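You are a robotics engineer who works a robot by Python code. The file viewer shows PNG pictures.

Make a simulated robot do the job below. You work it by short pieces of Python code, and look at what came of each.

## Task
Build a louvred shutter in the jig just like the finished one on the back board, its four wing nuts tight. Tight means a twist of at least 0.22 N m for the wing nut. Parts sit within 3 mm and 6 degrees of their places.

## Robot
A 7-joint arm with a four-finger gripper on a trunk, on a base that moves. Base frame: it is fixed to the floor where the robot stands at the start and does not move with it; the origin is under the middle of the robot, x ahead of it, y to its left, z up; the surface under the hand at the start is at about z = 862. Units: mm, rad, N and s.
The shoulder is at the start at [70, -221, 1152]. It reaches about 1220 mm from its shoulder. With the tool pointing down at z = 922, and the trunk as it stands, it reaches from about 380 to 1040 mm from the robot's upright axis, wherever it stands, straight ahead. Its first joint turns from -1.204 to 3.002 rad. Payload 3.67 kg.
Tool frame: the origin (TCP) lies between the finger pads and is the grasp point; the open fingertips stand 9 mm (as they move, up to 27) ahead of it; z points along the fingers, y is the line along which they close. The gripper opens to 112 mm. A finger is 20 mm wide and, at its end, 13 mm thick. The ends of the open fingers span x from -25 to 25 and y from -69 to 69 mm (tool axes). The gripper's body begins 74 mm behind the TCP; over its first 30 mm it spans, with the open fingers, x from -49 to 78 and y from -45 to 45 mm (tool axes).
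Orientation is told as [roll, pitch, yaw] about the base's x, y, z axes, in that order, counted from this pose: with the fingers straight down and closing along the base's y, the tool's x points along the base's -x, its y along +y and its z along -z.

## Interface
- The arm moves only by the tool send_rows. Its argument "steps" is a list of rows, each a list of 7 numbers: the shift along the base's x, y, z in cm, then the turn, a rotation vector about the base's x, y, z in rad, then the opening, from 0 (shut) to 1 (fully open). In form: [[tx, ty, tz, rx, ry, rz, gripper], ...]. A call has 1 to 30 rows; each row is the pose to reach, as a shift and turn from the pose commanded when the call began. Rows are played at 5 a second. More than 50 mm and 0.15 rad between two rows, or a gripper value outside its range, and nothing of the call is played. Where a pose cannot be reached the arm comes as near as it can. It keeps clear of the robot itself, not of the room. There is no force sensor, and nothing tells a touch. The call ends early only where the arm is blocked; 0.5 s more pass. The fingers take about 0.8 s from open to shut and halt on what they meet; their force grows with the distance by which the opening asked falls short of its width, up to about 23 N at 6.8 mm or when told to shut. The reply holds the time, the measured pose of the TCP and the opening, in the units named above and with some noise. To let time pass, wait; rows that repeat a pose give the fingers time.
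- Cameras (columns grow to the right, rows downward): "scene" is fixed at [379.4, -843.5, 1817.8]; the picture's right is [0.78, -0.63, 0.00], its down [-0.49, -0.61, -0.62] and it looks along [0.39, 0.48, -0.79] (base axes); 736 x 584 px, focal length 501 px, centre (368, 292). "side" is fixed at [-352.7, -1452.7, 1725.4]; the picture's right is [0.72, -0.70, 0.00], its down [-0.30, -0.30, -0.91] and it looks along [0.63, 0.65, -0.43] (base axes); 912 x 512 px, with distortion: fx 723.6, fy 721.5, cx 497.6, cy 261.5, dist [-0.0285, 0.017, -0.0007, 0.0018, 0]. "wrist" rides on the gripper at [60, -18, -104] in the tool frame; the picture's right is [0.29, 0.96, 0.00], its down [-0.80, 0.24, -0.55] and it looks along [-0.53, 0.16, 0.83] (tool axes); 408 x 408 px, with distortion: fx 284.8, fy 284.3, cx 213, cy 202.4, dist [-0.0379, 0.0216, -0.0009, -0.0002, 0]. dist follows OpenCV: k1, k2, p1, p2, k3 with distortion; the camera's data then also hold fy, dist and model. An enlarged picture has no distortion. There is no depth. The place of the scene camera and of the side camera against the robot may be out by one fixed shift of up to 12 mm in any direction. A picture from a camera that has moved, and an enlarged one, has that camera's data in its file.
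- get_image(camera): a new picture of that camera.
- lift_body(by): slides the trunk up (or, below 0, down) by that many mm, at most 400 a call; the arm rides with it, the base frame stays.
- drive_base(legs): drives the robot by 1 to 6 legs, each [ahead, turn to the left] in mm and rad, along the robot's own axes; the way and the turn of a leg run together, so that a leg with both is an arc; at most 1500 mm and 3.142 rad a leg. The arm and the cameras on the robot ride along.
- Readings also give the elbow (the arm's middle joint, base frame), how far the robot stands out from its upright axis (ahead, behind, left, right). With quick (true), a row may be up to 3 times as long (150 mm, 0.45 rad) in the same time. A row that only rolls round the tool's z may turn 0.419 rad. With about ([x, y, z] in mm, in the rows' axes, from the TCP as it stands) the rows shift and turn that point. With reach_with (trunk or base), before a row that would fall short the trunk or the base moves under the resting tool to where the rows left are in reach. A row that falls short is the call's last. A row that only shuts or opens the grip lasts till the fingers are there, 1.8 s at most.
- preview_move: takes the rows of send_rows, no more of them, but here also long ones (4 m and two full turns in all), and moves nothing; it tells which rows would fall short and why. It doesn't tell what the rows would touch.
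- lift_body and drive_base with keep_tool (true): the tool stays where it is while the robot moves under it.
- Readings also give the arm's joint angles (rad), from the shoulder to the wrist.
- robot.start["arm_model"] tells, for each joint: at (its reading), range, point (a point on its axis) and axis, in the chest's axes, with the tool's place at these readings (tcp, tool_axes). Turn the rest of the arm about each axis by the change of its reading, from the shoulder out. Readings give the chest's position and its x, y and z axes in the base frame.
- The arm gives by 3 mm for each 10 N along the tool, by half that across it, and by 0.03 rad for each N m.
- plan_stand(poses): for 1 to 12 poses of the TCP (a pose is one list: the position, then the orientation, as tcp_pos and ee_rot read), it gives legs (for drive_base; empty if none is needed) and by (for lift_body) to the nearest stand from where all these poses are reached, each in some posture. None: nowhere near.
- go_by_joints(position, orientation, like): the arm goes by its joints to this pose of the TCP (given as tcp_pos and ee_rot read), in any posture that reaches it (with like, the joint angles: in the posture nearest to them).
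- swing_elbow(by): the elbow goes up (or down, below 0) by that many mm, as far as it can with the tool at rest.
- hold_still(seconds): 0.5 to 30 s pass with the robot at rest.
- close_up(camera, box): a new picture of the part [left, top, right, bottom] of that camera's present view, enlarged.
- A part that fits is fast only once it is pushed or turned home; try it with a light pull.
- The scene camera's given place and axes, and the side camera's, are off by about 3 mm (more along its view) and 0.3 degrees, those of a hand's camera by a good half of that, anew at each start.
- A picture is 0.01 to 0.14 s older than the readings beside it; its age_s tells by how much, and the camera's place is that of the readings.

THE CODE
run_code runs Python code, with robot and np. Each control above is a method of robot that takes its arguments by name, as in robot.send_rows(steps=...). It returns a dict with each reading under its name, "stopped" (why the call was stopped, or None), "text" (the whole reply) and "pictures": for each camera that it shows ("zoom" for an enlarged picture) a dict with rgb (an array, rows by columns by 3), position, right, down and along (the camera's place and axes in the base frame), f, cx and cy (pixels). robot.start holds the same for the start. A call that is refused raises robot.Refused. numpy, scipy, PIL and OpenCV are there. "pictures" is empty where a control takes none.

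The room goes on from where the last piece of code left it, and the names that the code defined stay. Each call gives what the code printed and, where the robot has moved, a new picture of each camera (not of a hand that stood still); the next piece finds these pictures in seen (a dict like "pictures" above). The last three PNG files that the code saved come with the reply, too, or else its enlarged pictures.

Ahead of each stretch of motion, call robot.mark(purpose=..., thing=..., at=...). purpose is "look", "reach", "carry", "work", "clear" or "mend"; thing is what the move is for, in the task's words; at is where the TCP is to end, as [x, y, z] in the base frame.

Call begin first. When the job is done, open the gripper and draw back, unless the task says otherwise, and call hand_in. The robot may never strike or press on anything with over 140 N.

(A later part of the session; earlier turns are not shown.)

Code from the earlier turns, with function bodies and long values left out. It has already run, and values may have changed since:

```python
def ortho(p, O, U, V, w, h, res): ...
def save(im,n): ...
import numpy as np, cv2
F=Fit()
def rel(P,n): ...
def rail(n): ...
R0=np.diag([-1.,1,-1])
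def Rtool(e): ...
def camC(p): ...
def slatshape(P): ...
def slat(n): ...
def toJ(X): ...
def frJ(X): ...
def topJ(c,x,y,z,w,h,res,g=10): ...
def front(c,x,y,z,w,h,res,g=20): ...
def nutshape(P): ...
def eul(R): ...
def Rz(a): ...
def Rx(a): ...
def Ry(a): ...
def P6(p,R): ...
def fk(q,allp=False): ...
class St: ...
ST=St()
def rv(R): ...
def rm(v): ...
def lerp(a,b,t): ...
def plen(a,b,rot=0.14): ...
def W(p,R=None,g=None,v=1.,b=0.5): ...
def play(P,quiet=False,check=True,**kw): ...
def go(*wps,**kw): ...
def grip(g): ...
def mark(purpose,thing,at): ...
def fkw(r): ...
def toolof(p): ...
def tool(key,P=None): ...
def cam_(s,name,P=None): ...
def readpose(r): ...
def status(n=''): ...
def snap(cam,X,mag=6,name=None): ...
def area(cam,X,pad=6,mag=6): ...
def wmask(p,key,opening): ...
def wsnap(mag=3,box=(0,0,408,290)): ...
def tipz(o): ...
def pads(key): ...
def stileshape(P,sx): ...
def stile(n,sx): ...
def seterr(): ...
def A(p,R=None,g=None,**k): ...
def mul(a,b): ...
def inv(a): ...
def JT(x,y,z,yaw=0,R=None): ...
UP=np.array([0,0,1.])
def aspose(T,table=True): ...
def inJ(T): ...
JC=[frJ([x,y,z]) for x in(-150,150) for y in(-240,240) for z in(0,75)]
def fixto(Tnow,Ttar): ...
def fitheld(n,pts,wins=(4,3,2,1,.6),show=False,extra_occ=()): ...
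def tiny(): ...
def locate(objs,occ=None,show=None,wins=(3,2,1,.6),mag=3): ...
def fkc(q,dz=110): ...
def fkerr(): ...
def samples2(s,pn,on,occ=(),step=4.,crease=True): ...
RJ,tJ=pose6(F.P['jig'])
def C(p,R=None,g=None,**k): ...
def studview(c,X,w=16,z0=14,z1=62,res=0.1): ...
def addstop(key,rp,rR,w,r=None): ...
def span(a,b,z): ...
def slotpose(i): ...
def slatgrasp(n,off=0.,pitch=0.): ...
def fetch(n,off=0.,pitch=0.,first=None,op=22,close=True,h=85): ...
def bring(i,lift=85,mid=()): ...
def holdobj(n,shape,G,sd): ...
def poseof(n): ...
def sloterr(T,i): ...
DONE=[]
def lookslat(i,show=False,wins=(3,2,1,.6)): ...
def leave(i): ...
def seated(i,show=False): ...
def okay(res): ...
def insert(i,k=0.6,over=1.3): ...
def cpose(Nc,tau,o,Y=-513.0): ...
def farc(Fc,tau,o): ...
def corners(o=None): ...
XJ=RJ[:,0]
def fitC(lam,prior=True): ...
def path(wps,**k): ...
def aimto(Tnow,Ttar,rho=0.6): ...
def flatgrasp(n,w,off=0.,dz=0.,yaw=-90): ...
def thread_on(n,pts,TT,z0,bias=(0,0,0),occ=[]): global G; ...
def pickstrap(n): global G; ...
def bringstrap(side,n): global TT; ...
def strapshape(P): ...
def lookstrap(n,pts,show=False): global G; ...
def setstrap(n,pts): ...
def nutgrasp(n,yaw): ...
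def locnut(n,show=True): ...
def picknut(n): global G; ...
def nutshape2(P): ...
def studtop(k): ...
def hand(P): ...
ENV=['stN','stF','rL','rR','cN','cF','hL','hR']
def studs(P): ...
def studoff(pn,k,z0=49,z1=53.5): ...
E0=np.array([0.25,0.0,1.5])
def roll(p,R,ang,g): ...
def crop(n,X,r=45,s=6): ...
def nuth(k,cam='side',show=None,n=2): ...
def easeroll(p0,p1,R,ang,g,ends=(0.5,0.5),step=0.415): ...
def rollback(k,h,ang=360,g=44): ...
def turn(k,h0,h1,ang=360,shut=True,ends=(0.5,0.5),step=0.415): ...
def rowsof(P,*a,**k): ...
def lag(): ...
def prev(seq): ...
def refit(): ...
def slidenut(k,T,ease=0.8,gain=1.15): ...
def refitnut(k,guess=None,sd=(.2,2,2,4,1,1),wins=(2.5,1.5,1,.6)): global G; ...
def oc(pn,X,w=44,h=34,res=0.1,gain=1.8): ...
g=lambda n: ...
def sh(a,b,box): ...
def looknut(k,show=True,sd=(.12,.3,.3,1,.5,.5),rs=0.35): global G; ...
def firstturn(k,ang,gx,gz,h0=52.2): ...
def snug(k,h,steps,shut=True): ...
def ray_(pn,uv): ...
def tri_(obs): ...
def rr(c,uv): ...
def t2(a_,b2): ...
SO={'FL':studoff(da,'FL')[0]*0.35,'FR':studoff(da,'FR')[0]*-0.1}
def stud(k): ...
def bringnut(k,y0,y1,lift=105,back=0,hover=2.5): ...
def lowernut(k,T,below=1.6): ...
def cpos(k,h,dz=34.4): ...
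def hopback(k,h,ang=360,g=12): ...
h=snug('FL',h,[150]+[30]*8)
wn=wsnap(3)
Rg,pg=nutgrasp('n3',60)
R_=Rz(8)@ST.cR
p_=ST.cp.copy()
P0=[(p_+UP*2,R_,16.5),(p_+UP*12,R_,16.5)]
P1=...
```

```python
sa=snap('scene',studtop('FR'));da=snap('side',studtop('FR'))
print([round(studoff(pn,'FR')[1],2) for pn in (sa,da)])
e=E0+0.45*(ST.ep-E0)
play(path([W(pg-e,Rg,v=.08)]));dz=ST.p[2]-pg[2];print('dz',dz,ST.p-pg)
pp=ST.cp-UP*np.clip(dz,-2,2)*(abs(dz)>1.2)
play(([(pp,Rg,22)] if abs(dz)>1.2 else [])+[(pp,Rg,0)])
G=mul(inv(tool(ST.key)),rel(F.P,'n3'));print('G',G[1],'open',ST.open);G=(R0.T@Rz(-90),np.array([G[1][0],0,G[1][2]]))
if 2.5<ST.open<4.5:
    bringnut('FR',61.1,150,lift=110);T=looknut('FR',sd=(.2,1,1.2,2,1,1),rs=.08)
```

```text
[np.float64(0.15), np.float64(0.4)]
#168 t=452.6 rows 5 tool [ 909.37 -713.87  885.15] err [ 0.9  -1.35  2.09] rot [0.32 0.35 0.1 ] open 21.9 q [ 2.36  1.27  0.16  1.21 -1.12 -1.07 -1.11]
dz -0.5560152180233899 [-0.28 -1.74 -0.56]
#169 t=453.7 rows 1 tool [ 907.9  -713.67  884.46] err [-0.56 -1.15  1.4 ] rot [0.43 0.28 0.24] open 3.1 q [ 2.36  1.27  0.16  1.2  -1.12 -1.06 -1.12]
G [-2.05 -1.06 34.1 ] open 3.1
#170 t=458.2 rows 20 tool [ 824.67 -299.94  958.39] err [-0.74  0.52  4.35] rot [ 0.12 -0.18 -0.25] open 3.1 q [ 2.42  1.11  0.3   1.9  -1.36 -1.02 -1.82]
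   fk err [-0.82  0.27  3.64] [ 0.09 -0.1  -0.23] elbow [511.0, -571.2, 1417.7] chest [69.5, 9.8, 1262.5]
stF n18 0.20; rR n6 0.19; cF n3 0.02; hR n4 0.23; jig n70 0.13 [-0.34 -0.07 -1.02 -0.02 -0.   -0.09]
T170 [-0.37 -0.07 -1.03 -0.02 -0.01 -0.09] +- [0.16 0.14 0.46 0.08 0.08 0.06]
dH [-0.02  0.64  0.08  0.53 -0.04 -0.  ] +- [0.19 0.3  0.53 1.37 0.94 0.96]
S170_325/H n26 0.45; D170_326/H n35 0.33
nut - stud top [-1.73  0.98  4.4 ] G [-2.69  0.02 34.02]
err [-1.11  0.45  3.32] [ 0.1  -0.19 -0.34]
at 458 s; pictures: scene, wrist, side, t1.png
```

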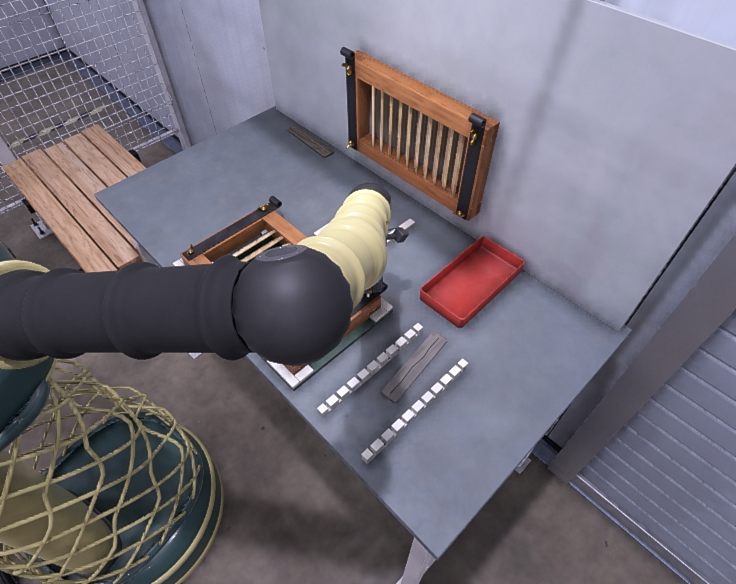

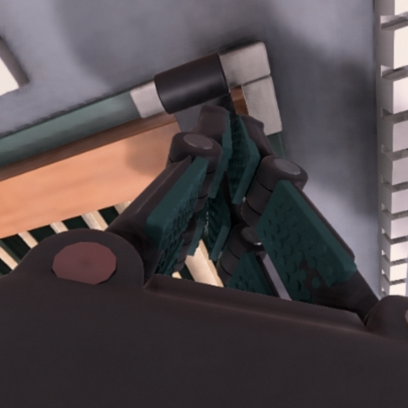

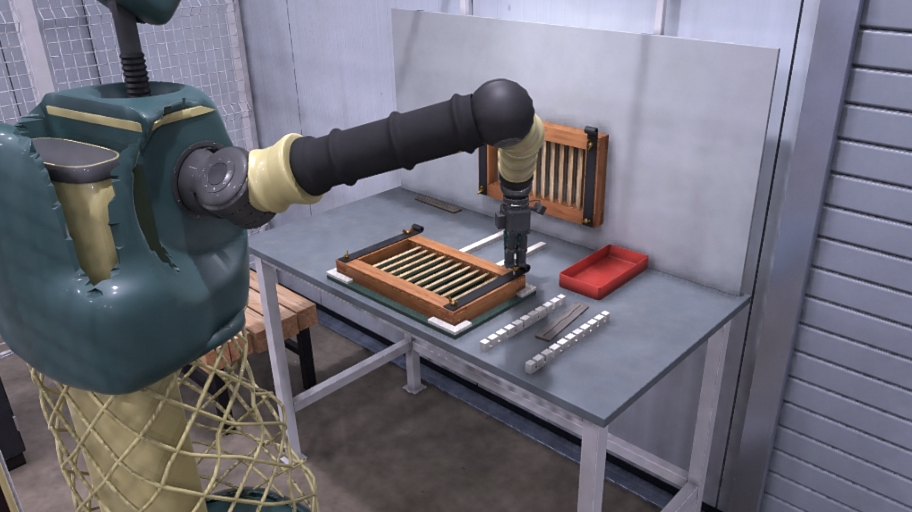

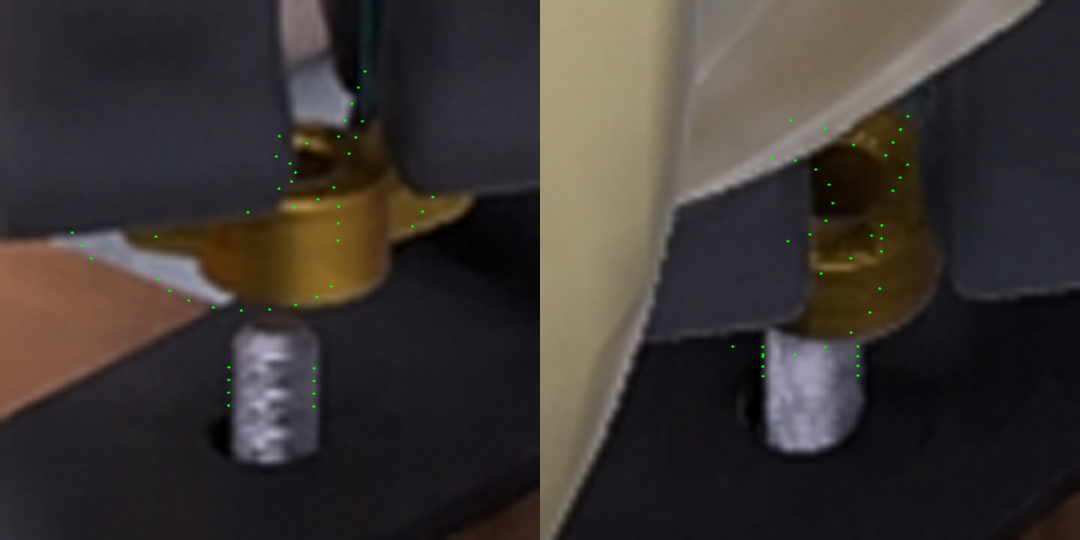

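```python
sa=snap('scene',studtop('FR'));da=snap('side',studtop('FR'))
o=[studoff(pn,'FR',49,52.5) for pn in (sa,da)];print([round(x[1],2) for x in o])
SO['FR']=SO['FR']+o[1][0]*0.3
G=(R0.T@Rz(-90),np.array([0.7,0,34.3]));T=looknut('FR',sd=(.2,1.5,1.2,2,1,1),rs=.08)
```

```text
[np.float64(0.25), np.float64(0.4)]
stF n12 0.23; rR n6 0.27; cF n3 0.01; hR n4 0.23; jig n77 0.17 [-0.52 -0.08 -1.04 -0.02  0.   -0.1 ]
T170 [-0.47 -0.03 -0.82 -0.03  0.01 -0.1 ] +- [0.15 0.14 0.48 0.08 0.08 0.07]
dH [ 0.06 -0.44  0.08 -0.82  0.3  -0.04] +- [0.18 0.23 0.53 1.31 0.88 0.97]
S170_329/H n22 0.26; D170_330/H n41 0.23
nut - stud top [ 1.15 -0.88  4.41] G [ 1.14 -0.06 34.22]
err [-1.21  0.49  3.53] [ 0.09 -0.18 -0.35]
at 458 s; pictures: t1.png
```

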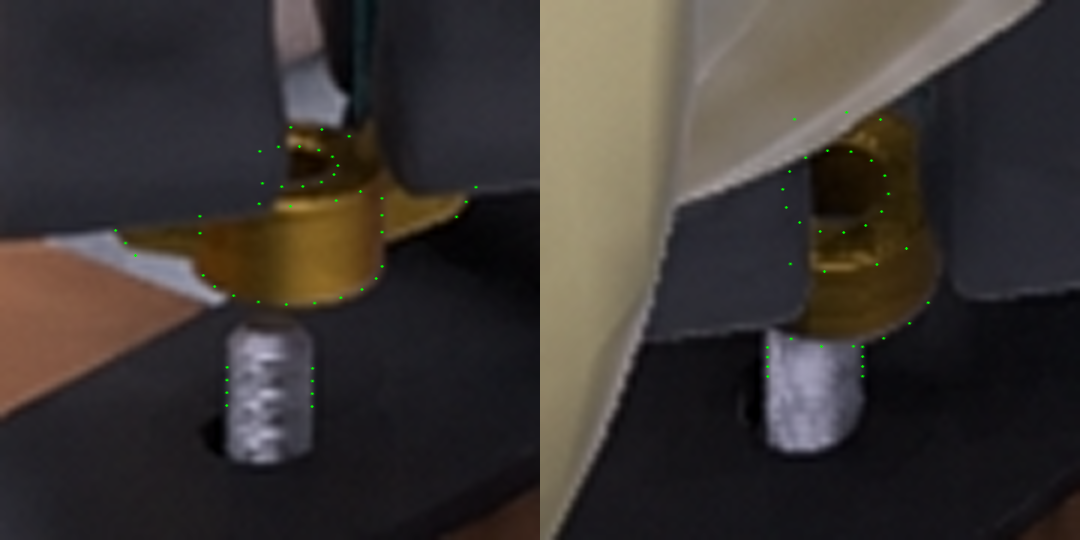

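```python
T2=(T[0],T[1]-0.35*(ST.ep-E0))
lowernut('FR',T2);T=looknut('FR',sd=(.15,.7,1.,1,1,1),rs=.08)
```

```text
#171 t=459.3 rows 5 tool [ 823.44 -299.98  949.18] err [-0.24 -0.47  0.43] rot [ 0.21 -0.01  0.18] open 3.1 q [ 2.4   1.11  0.31  1.9  -1.37 -1.02 -1.82]
   fk err [ 0.23 -0.87  0.27] [ 0.19 -0.05  0.12] elbow [512.1, -570.8, 1413.7] chest [70.2, 9.2, 1261.9]
stF n21 0.20; rR n5 0.10; cF n10 0.48; hR n3 0.29; jig n72 0.08 [ 0.46 -0.68 -0.55 -0.01 -0.01  0.02]
T171 [ 0.45 -0.64 -0.45 -0.03 -0.02  0.02] +- [0.14 0.13 0.39 0.08 0.08 0.06]
dH [ 0.03  1.05  0.38 -0.44  0.04  0.07] +- [0.14 0.2  0.44 0.87 0.88 0.97]
S171_333/H n24 0.28; D171_334/H n38 0.27
nut - stud top [-0.14 -0.8  -4.08] G [ 0.08 -0.1  33.86]
err [ 0.21 -1.1  -0.02] [ 0.19 -0.03  0.2 ]
at 459 s; pictures: scene, wrist, side, t1.png
```

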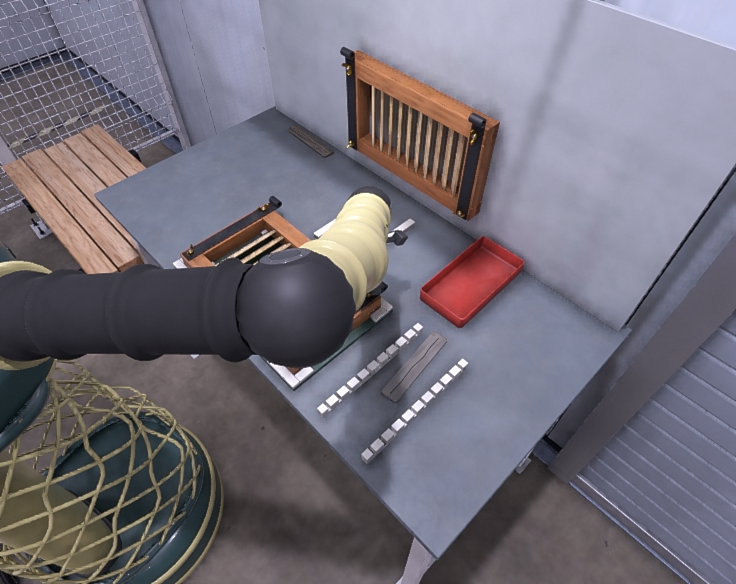

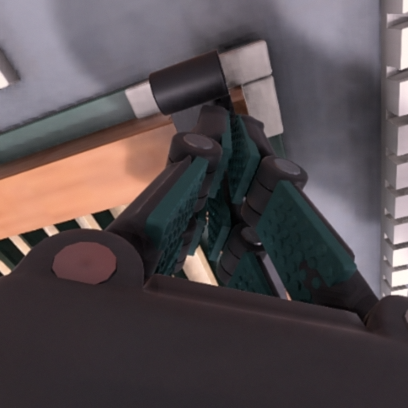

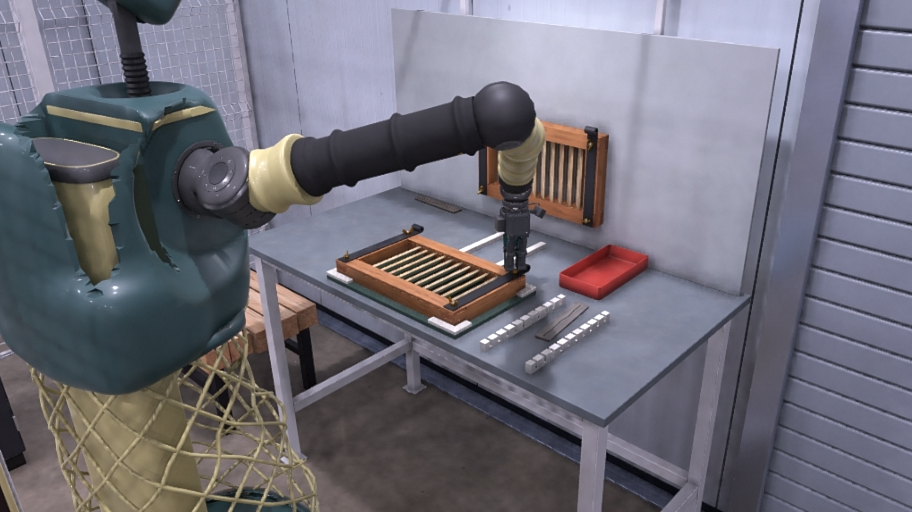

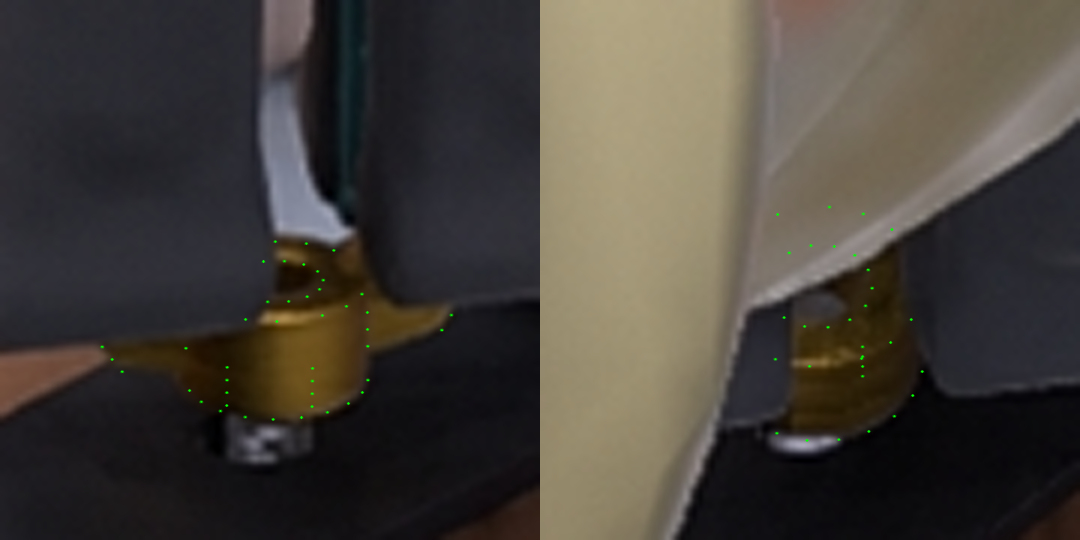

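```python
print(ST.r['text'].split('\n')[6]);print(nuth('FR'))
firstturn('FR',325,0.3,34.4);h=nuth('FR',show='t1.png');print(ST.r['text'].split('\n')[6])
```

```text
joints allow a turn about the tool's z of: [6.283, -1.222]
FR nut underside z 52.35  off -0.25  score 1.43 [52.35 52.35]
52.34999999999958
#172 t=463.2 rows 17 tool [ 823.91 -300.2   948.78] err [ 0.36 -0.52  2.14] rot [ 0.14 -0.25 -0.16] open 3.1 q [ 2.4   0.37 -0.31  1.9  -0.11 -0.42  2.97]
   fk err [ 0.08 -1.    1.17] [ 0.12 -0.21 -0.18] elbow [595.1, -277.0, 1593.7] chest [69.8, 8.9, 1261.4]
FR nut underside z 51.32  off -0.35  score 0.90 [51.3  51.35]
joints allow a turn about the tool's z of: [1.047, -6.283]
at 463 s; pictures: scene, wrist, side, t1.png
```

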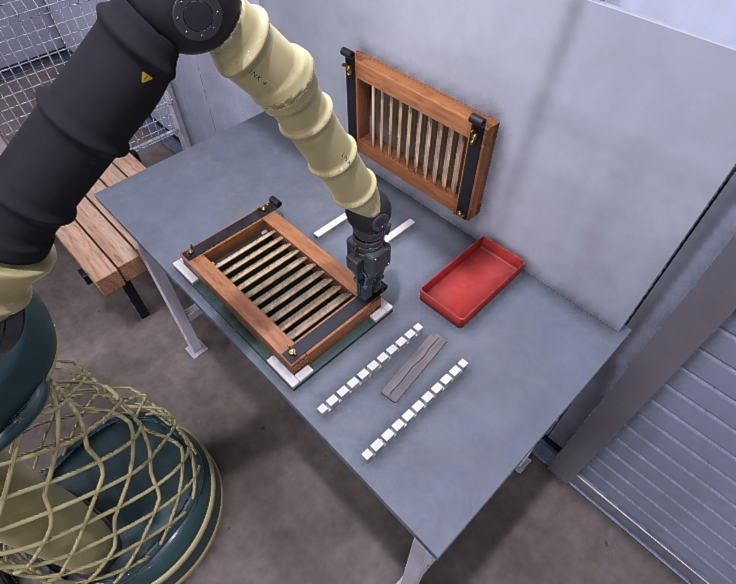

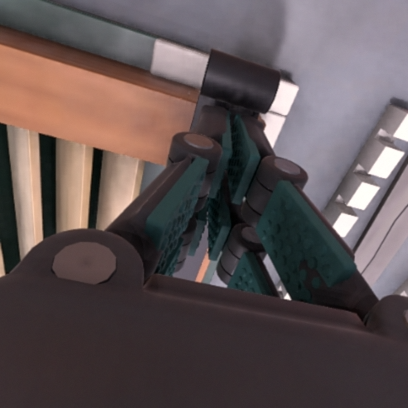

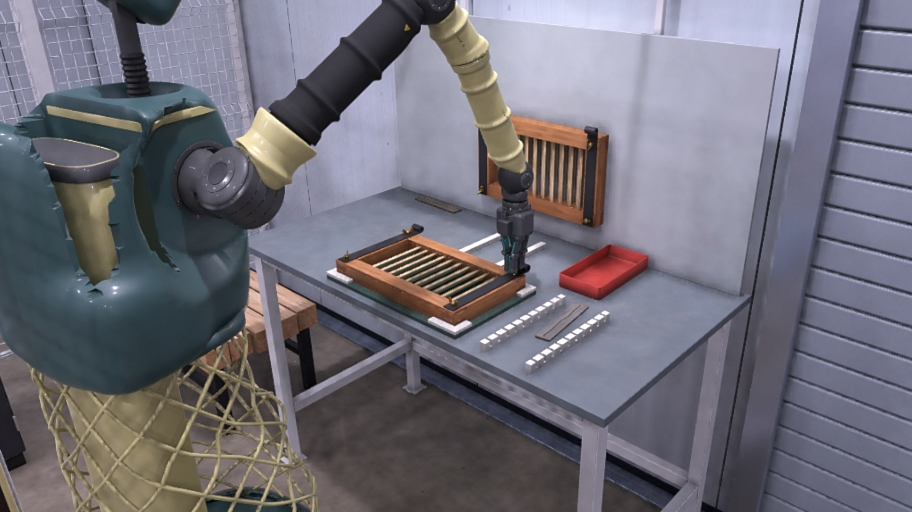

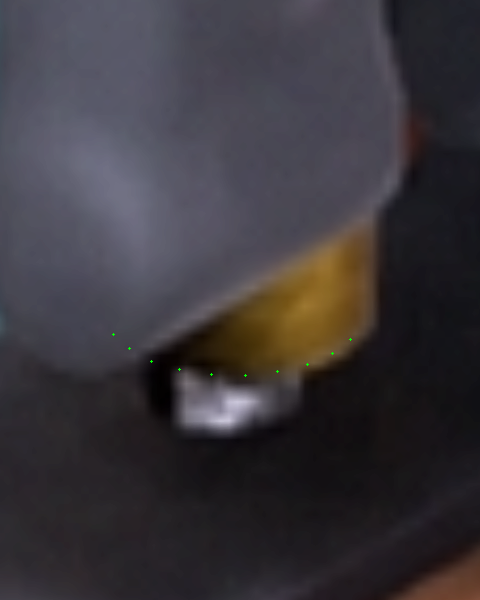

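```python
h=51.4
for i in range(3):
    hopback('FR',h)
    if ST.ep[2]>4: print('high after hop');break
    turn('FR',h,h-1);h-=1;hm=nuth('FR',show='t%d.png'%(i+1))
    if ST.open>4.2 or ST.r['stopped'] or abs(hm-h)>0.8: break
print(h,lag(),ST.r['text'].split('\n')[6])
```

```text
#173 t=467.8 rows 20 tool [ 824.35 -299.05  949.81] err [0.51 0.6  1.56] rot [-0.08 -0.01 -0.03] open 11.7 q [ 2.4   1.11  0.32  1.9  -1.38 -1.03 -2.42]
#174 t=472.0 rows 18 tool [ 823.53 -301.    948.73] err [-0.31 -1.35  1.49] rot [ 0.13  0.13 -0.4 ] open 3.2 q [ 2.38  0.31 -0.35  1.9   0.08 -0.43  2.8 ]
FR nut underside z 50.50  off -0.20  score 0.93 [50.45 50.55]
#175 t=476.8 rows 20 tool [ 822.31 -301.55  948.25] err [-1.53 -1.89  1.  ] rot [ 0.1  -0.06 -0.1 ] open 11.9 q [ 2.41  1.1   0.29  1.9  -1.36 -1.01 -2.43]
#176 t=481.1 rows 18 tool [ 822.79 -301.02  946.96] err [-1.06 -1.37  0.72] rot [ 0.18 -0.12 -0.42] open 3.0 q [ 2.36  0.28 -0.38  1.9   0.21 -0.43  2.69]
FR nut underside z 49.45  off 0.10  score 0.69 [49.45 49.45]
#177 t=485.8 rows 20 tool [ 823.97 -300.46  947.21] err [ 0.12 -0.8   0.96] rot [-0.02  0.17  0.09] open 12.0 q [ 2.4   1.1   0.3   1.9  -1.37 -1.01 -2.43]
#178 t=490.0 rows 18 tool [ 823.01 -300.06  946.66] err [-0.84 -0.41  1.32] rot [-0.04 -0.15 -0.31] open 3.0 q [ 2.35  0.27 -0.39  1.9   0.24 -0.43  2.67]
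FR nut underside z 48.72  off 0.25  score 0.52 [48.7  48.75]
48.4 -0.2677893296765372 joints allow a turn about the tool's z of: [1.047, -6.283]
at 490 s; pictures: scene, wrist, side, t1.png, t2.png, t3.png
```

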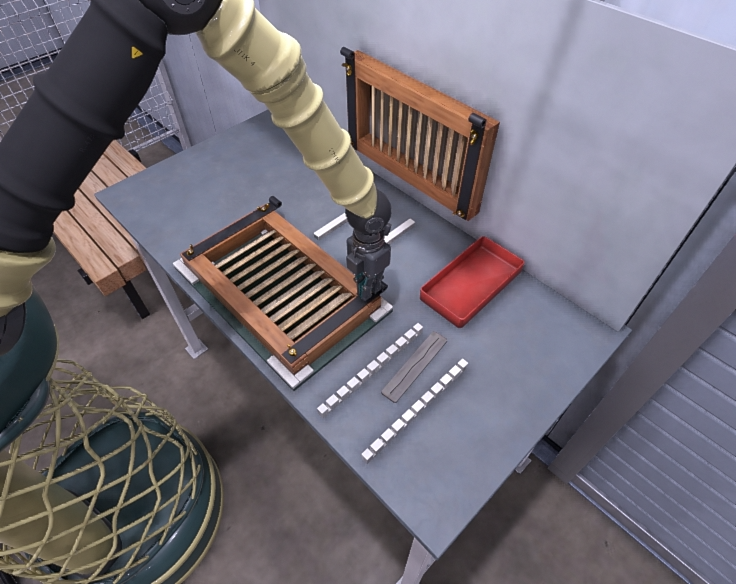

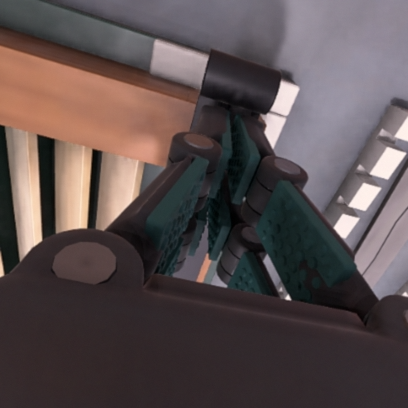

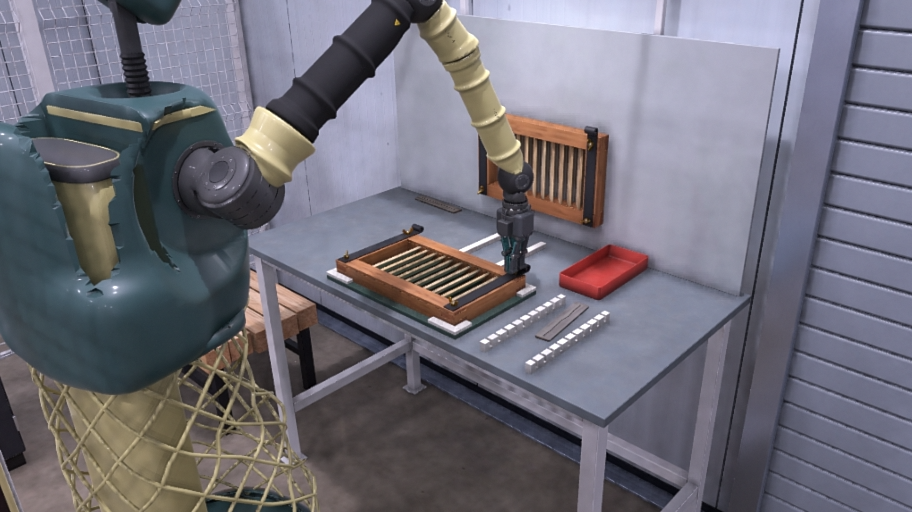

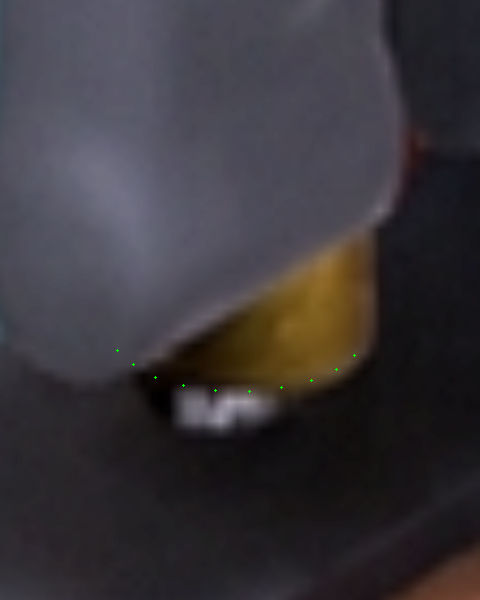

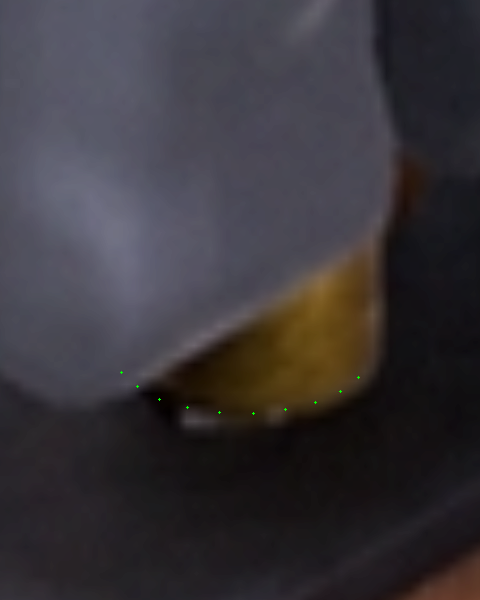

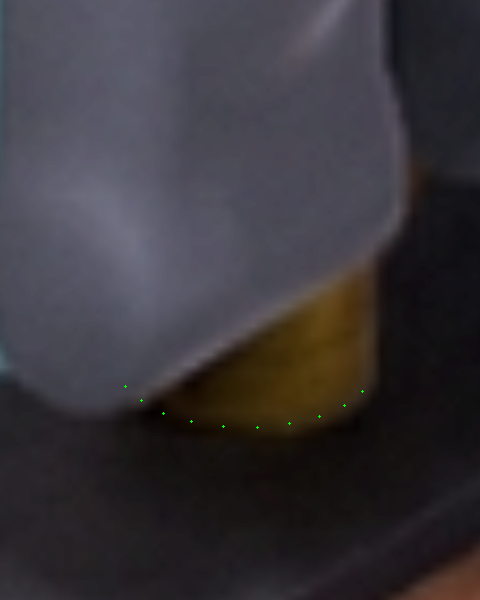

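```python
hopback('FR',h);turn('FR',h,h-1);h-=1;hm=nuth('FR',show='t1.png')
if ST.open<4.2 and not ST.r['stopped']:
    hopback('FR',h);h=snug('FR',h,[120]+[30]*8)
wn=wsnap(3);save(F.pics[wn]['rgb'],'t2.png')
```

```text
#179 t=494.8 rows 20 tool [ 824.52 -300.01  946.46] err [ 0.67 -0.35  1.12] rot [-0.13  0.07 -0.06] open 12.0 q [ 2.4   1.09  0.3   1.9  -1.36 -1.   -2.43]
#180 t=499.6 rows 18 tool [ 822.88 -299.07  946.13] err [-0.96  0.58  0.78] rot [-0.07 -0.31 -0.14] open 3.1 q [ 2.35  0.26 -0.39  1.9   0.25 -0.43  2.66]
FR nut underside z 47.42  off -0.05  score 0.57 [47.4  47.45]
#181 t=504.3 rows 20 tool [ 823.78 -298.91  947.16] err [-0.07  0.75  1.82] rot [ 0.05  0.13 -0.01] open 11.9 q [ 2.4   1.09  0.3   1.9  -1.36 -1.   -2.43]
#182 t=506.4 rows 7 tool [ 822.9  -301.62  946.2 ] err [-0.94 -1.96  0.85] rot [0.13 0.15 0.28] open 3.8 q [ 2.47  0.93  0.1   1.9  -1.2  -0.83 -0.41]
#183 t=507.1 rows 2 tool [ 821.73 -299.97  946.84] err [-2.11 -0.32  1.49] rot [-0.19  0.24  0.56] open 3.8 q [ 2.47  0.85  0.04  1.9  -1.12 -0.76  0.07]
#184 t=507.8 rows 2 tool [ 822.08 -299.84  946.93] err [-1.77 -0.19  1.58] rot [-0.17  0.35  0.5 ] open 3.8 q [ 2.47  0.78 -0.02  1.9  -1.02 -0.68  0.54]
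#185 t=508.5 rows 2 tool [ 822.49 -299.16  946.6 ] err [-1.36  0.5   1.25] rot [0.31 0.23 0.7 ] open 3.8 q [ 2.47  0.69 -0.09  1.9  -0.89 -0.6   0.96]
#186 t=509.2 rows 2 tool [ 822.67 -299.3   947.37] err [-1.18  0.36  2.02] rot [0.09 0.22 1.29] open 18.3 q [ 2.45  0.59 -0.15  1.9  -0.71 -0.53  1.34]
[(120, 3.8, 0.32), (150, 3.8, 0.52), (180, 3.8, 0.56), (210, 3.8, 0.71), (240, 18.3, 1.2)]
at 509 s; pictures: scene, wrist, side, t1.png, t2.png
```

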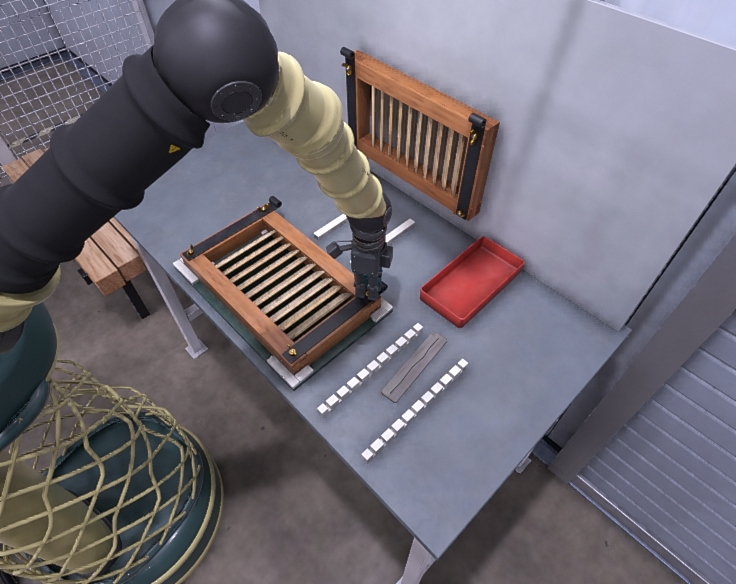

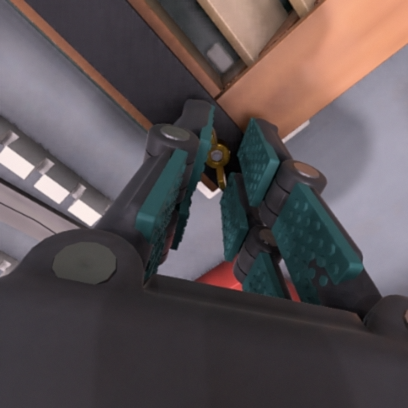

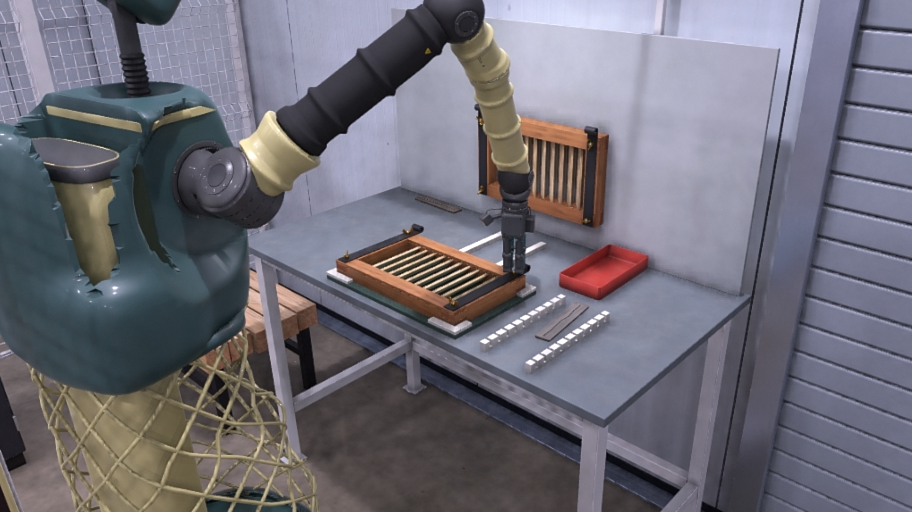

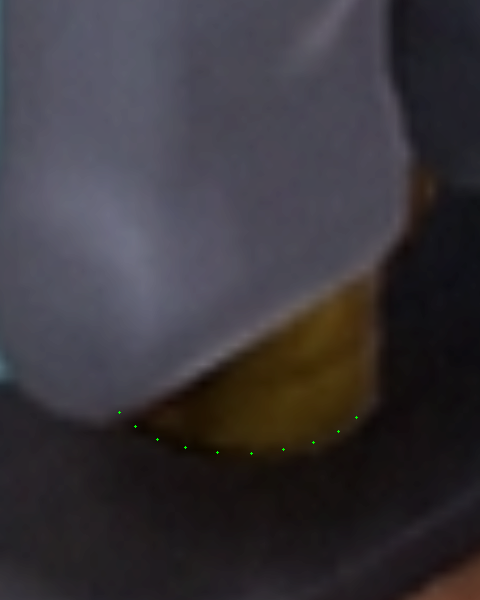

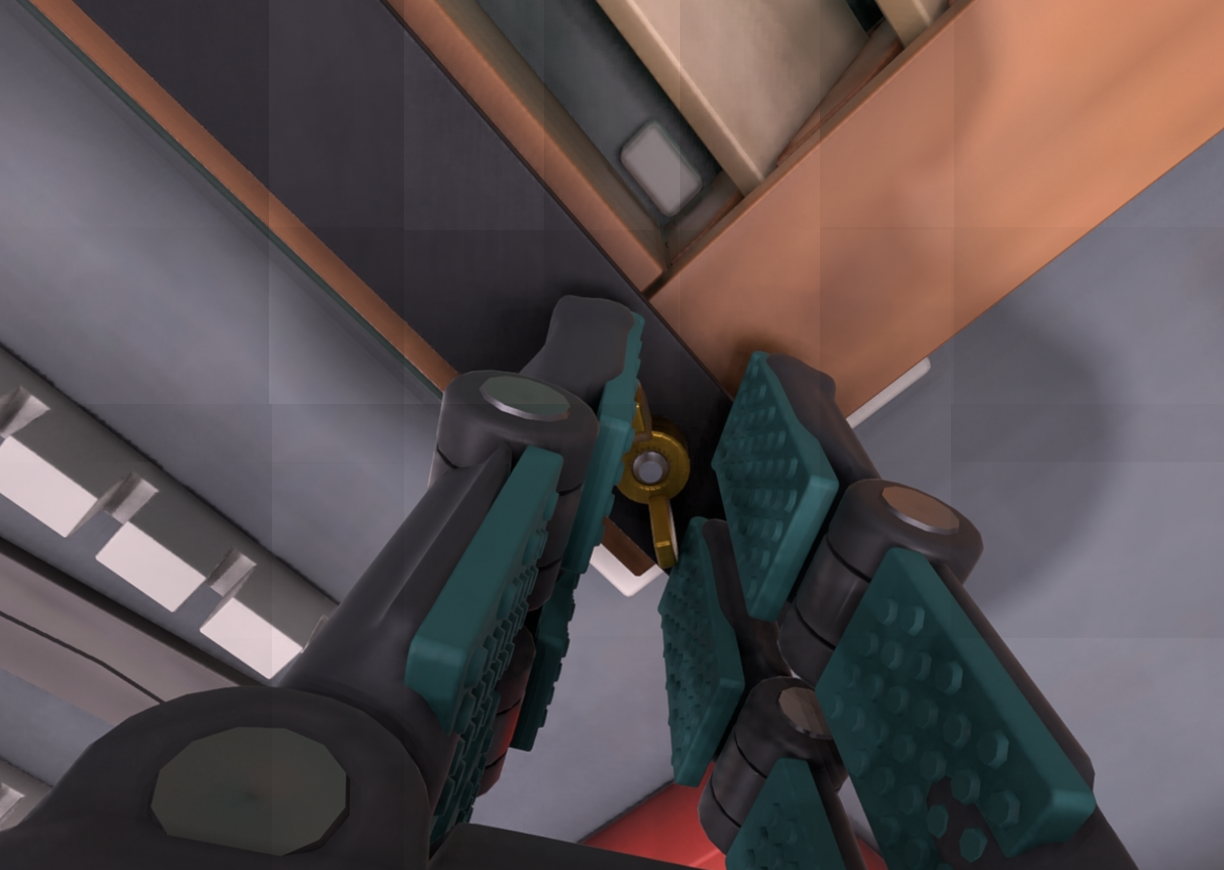

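```python
p_=ST.cp.copy();R_=ST.cR;pe=p_+UP*185-XJ*70
mark('clear','wing nut',pe)
P0=[(p_+UP*2,R_,21.5),(p_+UP*12,R_,21.5)]
P1=path([W(p_+UP*50,R_,26,v=.6,b=.5),W(pe,R_,112)],start=(p_+UP*12,R_,21.5))
print([(np.round(p-p_,0),round(float(g_))) for p,_,g_ in P1])
play(P0+P1)
sa=area('scene',JC);da=area('side',JC)
save(F.pics[sa]['rgb'],'t1.png');save(F.pics[da]['rgb'],'t2.png')
```

```text
[(array([ 0.,  0., 21.]), 22), (array([-1., -0., 44.]), 26), (array([-16.,  -1.,  80.]), 45), (array([-37.,  -3., 122.]), 72), (array([-55.,  -5., 156.]), 94), (array([-66.,  -6., 177.]), 107), (array([-70.,  -6., 185.]), 112)]
#187 t=511.5 rows 9 tool [ 753.36 -305.74 1132.62] err [-0.74 -0.11  2.27] rot [0.12 0.21 0.32] open 112.0 q [ 2.89  0.54 -0.27  2.07 -0.64 -0.77  1.3 ]
at 511 s; pictures: scene, wrist, side, t1.png, t2.png
```

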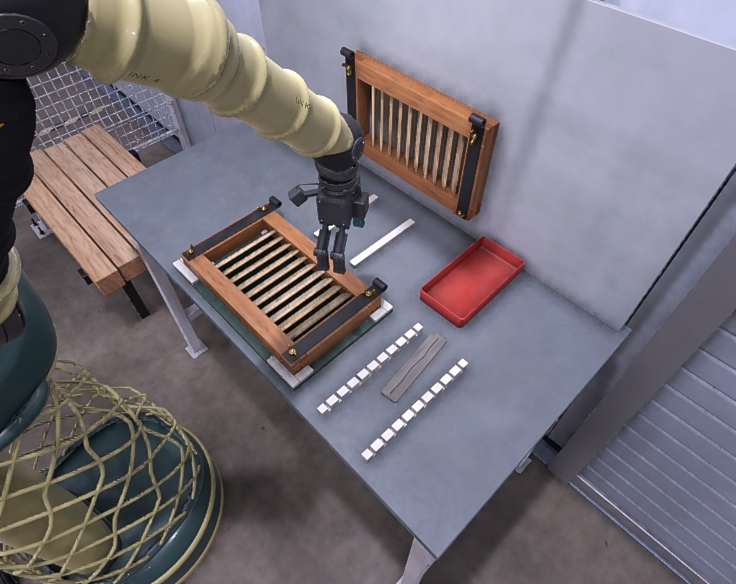

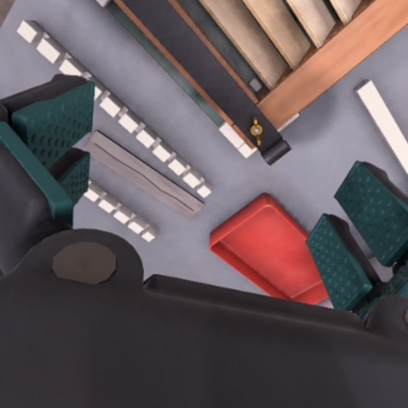

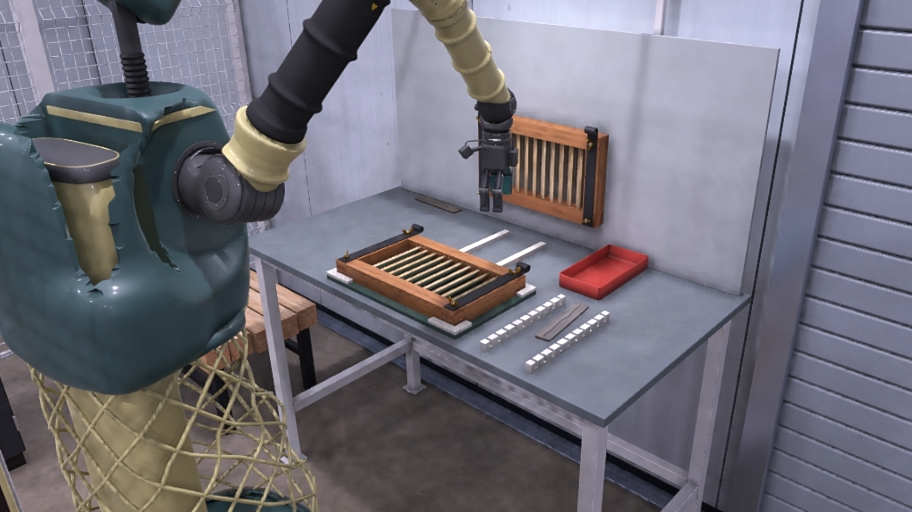

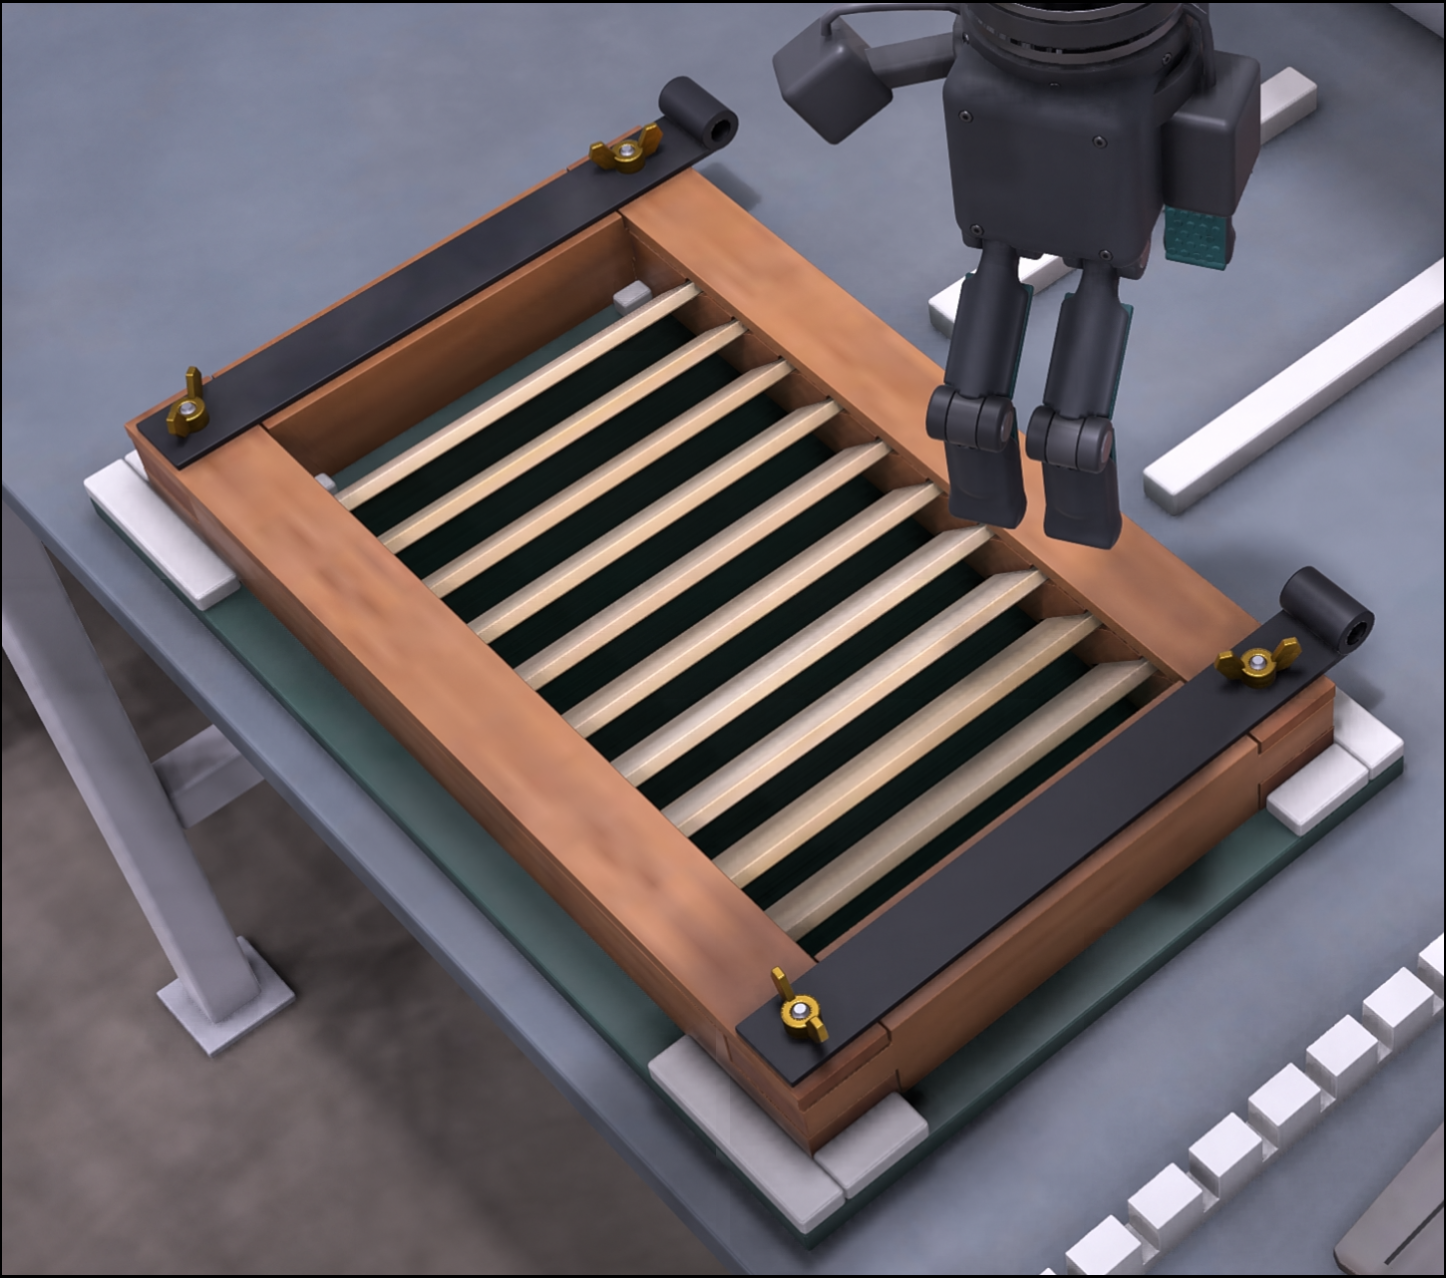

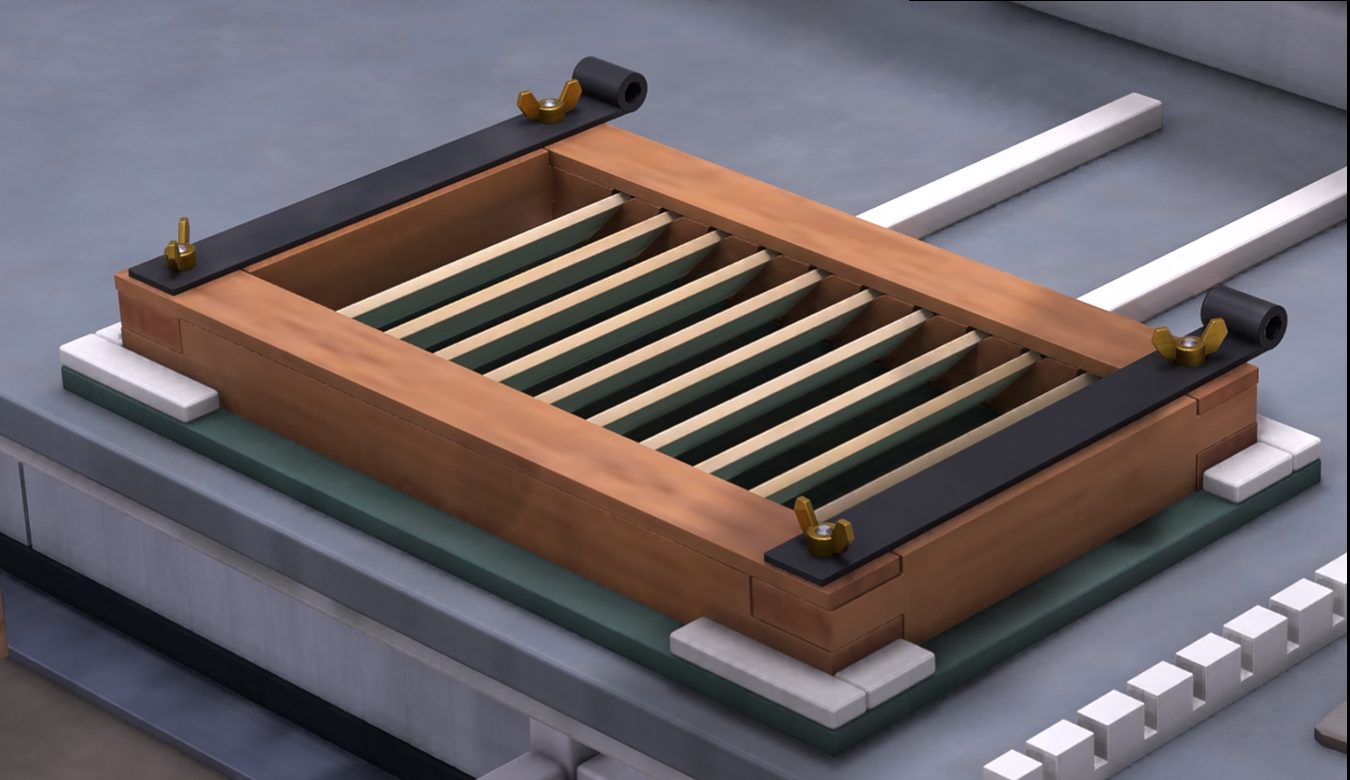

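```python
for n in ENV: print(n,'before',inJ(rel(F.P,n)))
try:
    F.solve([(pn,n) for pn in (sa,da) for n in ENV],[(n,[0,1,3]) for n in ENV],wins=(1.5,1,.6),occ=ENV+['hand']+DONE,step=3,verbose=False)
    for n in ENV: print(n,'now',inJ(rel(F.P,n)))
except Exception as e: print('fit',repr(e))
for k in ['NR','NL','FL','FR']: nuth(k)
c=F.cam(sa);ims=[]
for k,y in [('NR',-93),('NL',45),('FL',-11),('FR',-26)]:
    X=stud(k);X[2]=tJ[2]+47+15.5
    im=np.ascontiguousarray(ortho(c,X,[0,-1,0],[-1,0,0],50,50,0.16)).astype(np.uint8);m=im.shape[0]/2
    for s_ in(-1,1):
        d=s_*np.array([np.cos(np.radians(y)),np.sin(np.radians(y))])
        cv2.line(im,(int(m-d[1]*18/.16),int(m-d[0]*18/.16)),(int(m-d[1]*24/.16),int(m-d[0]*24/.16)),(0,255,0),1)
    ims.append(im)
save(np.hstack(ims),'t1.png')
s1=robot.get_image(camera='scene')['pictures']['scene']['rgb'];save(np.hstack([robot.start['pictures']['scene']['rgb'],s1]),'t2.png')
z=robot.close_up(camera='scene',box=[330,35,520,230])['pictures']['zoom']['rgb'];save(z,'t3.png')
```

```text
stN before [-109.75    0.87   -0.17 -179.97    0.01    0.09]
stF before [ 110.27    0.45   -0.19 -179.93    0.      0.19]
rL before [ -0.   198.08   0.65 -89.93   0.     0.  ]
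rR before [   0.82 -197.2     0.22  -89.97    0.03   -0.1 ]
cN before [-109.52    1.18   35.8     0.06    0.05   -0.16]
cF before [111.02   0.66  36.03   0.06   0.01   0.02]
hL before [  0.4  197.18  44.49  89.93  -0.02  -0.14]
hR before [   0.18 -196.99   44.21   90.3    -0.04    0.03]
stN now [-109.37    0.29   -0.17  179.94    0.01    0.09]
stF now [ 110.44    0.1    -0.19 -179.97    0.      0.19]
rL now [  0.19 197.83   0.65 -89.79   0.     0.  ]
rR now [   0.42 -197.93    0.22  -89.9     0.03   -0.1 ]
cN now [-109.27    0.95   35.8     0.11    0.05   -0.16]
cF now [111.14   0.29  36.03   0.05   0.01   0.02]
hL now [  0.07 196.91  44.49  89.94  -0.02  -0.14]
hR now [  -0.1  -197.51   44.21   90.19   -0.04    0.03]
NR nut underside z 54.50  off -0.40  score 1.42 [54.5 54.5]
NL nut underside z 47.25  off -0.25  score 1.24 [47.25 47.25]
FL nut underside z 47.50  off -0.20  score 1.47 [47.5 47.5]
FR nut underside z 54.40  off -0.20  score 1.47 [54.4 54.4]
at 511 s; pictures: t1.png, t2.png, t3.png
```

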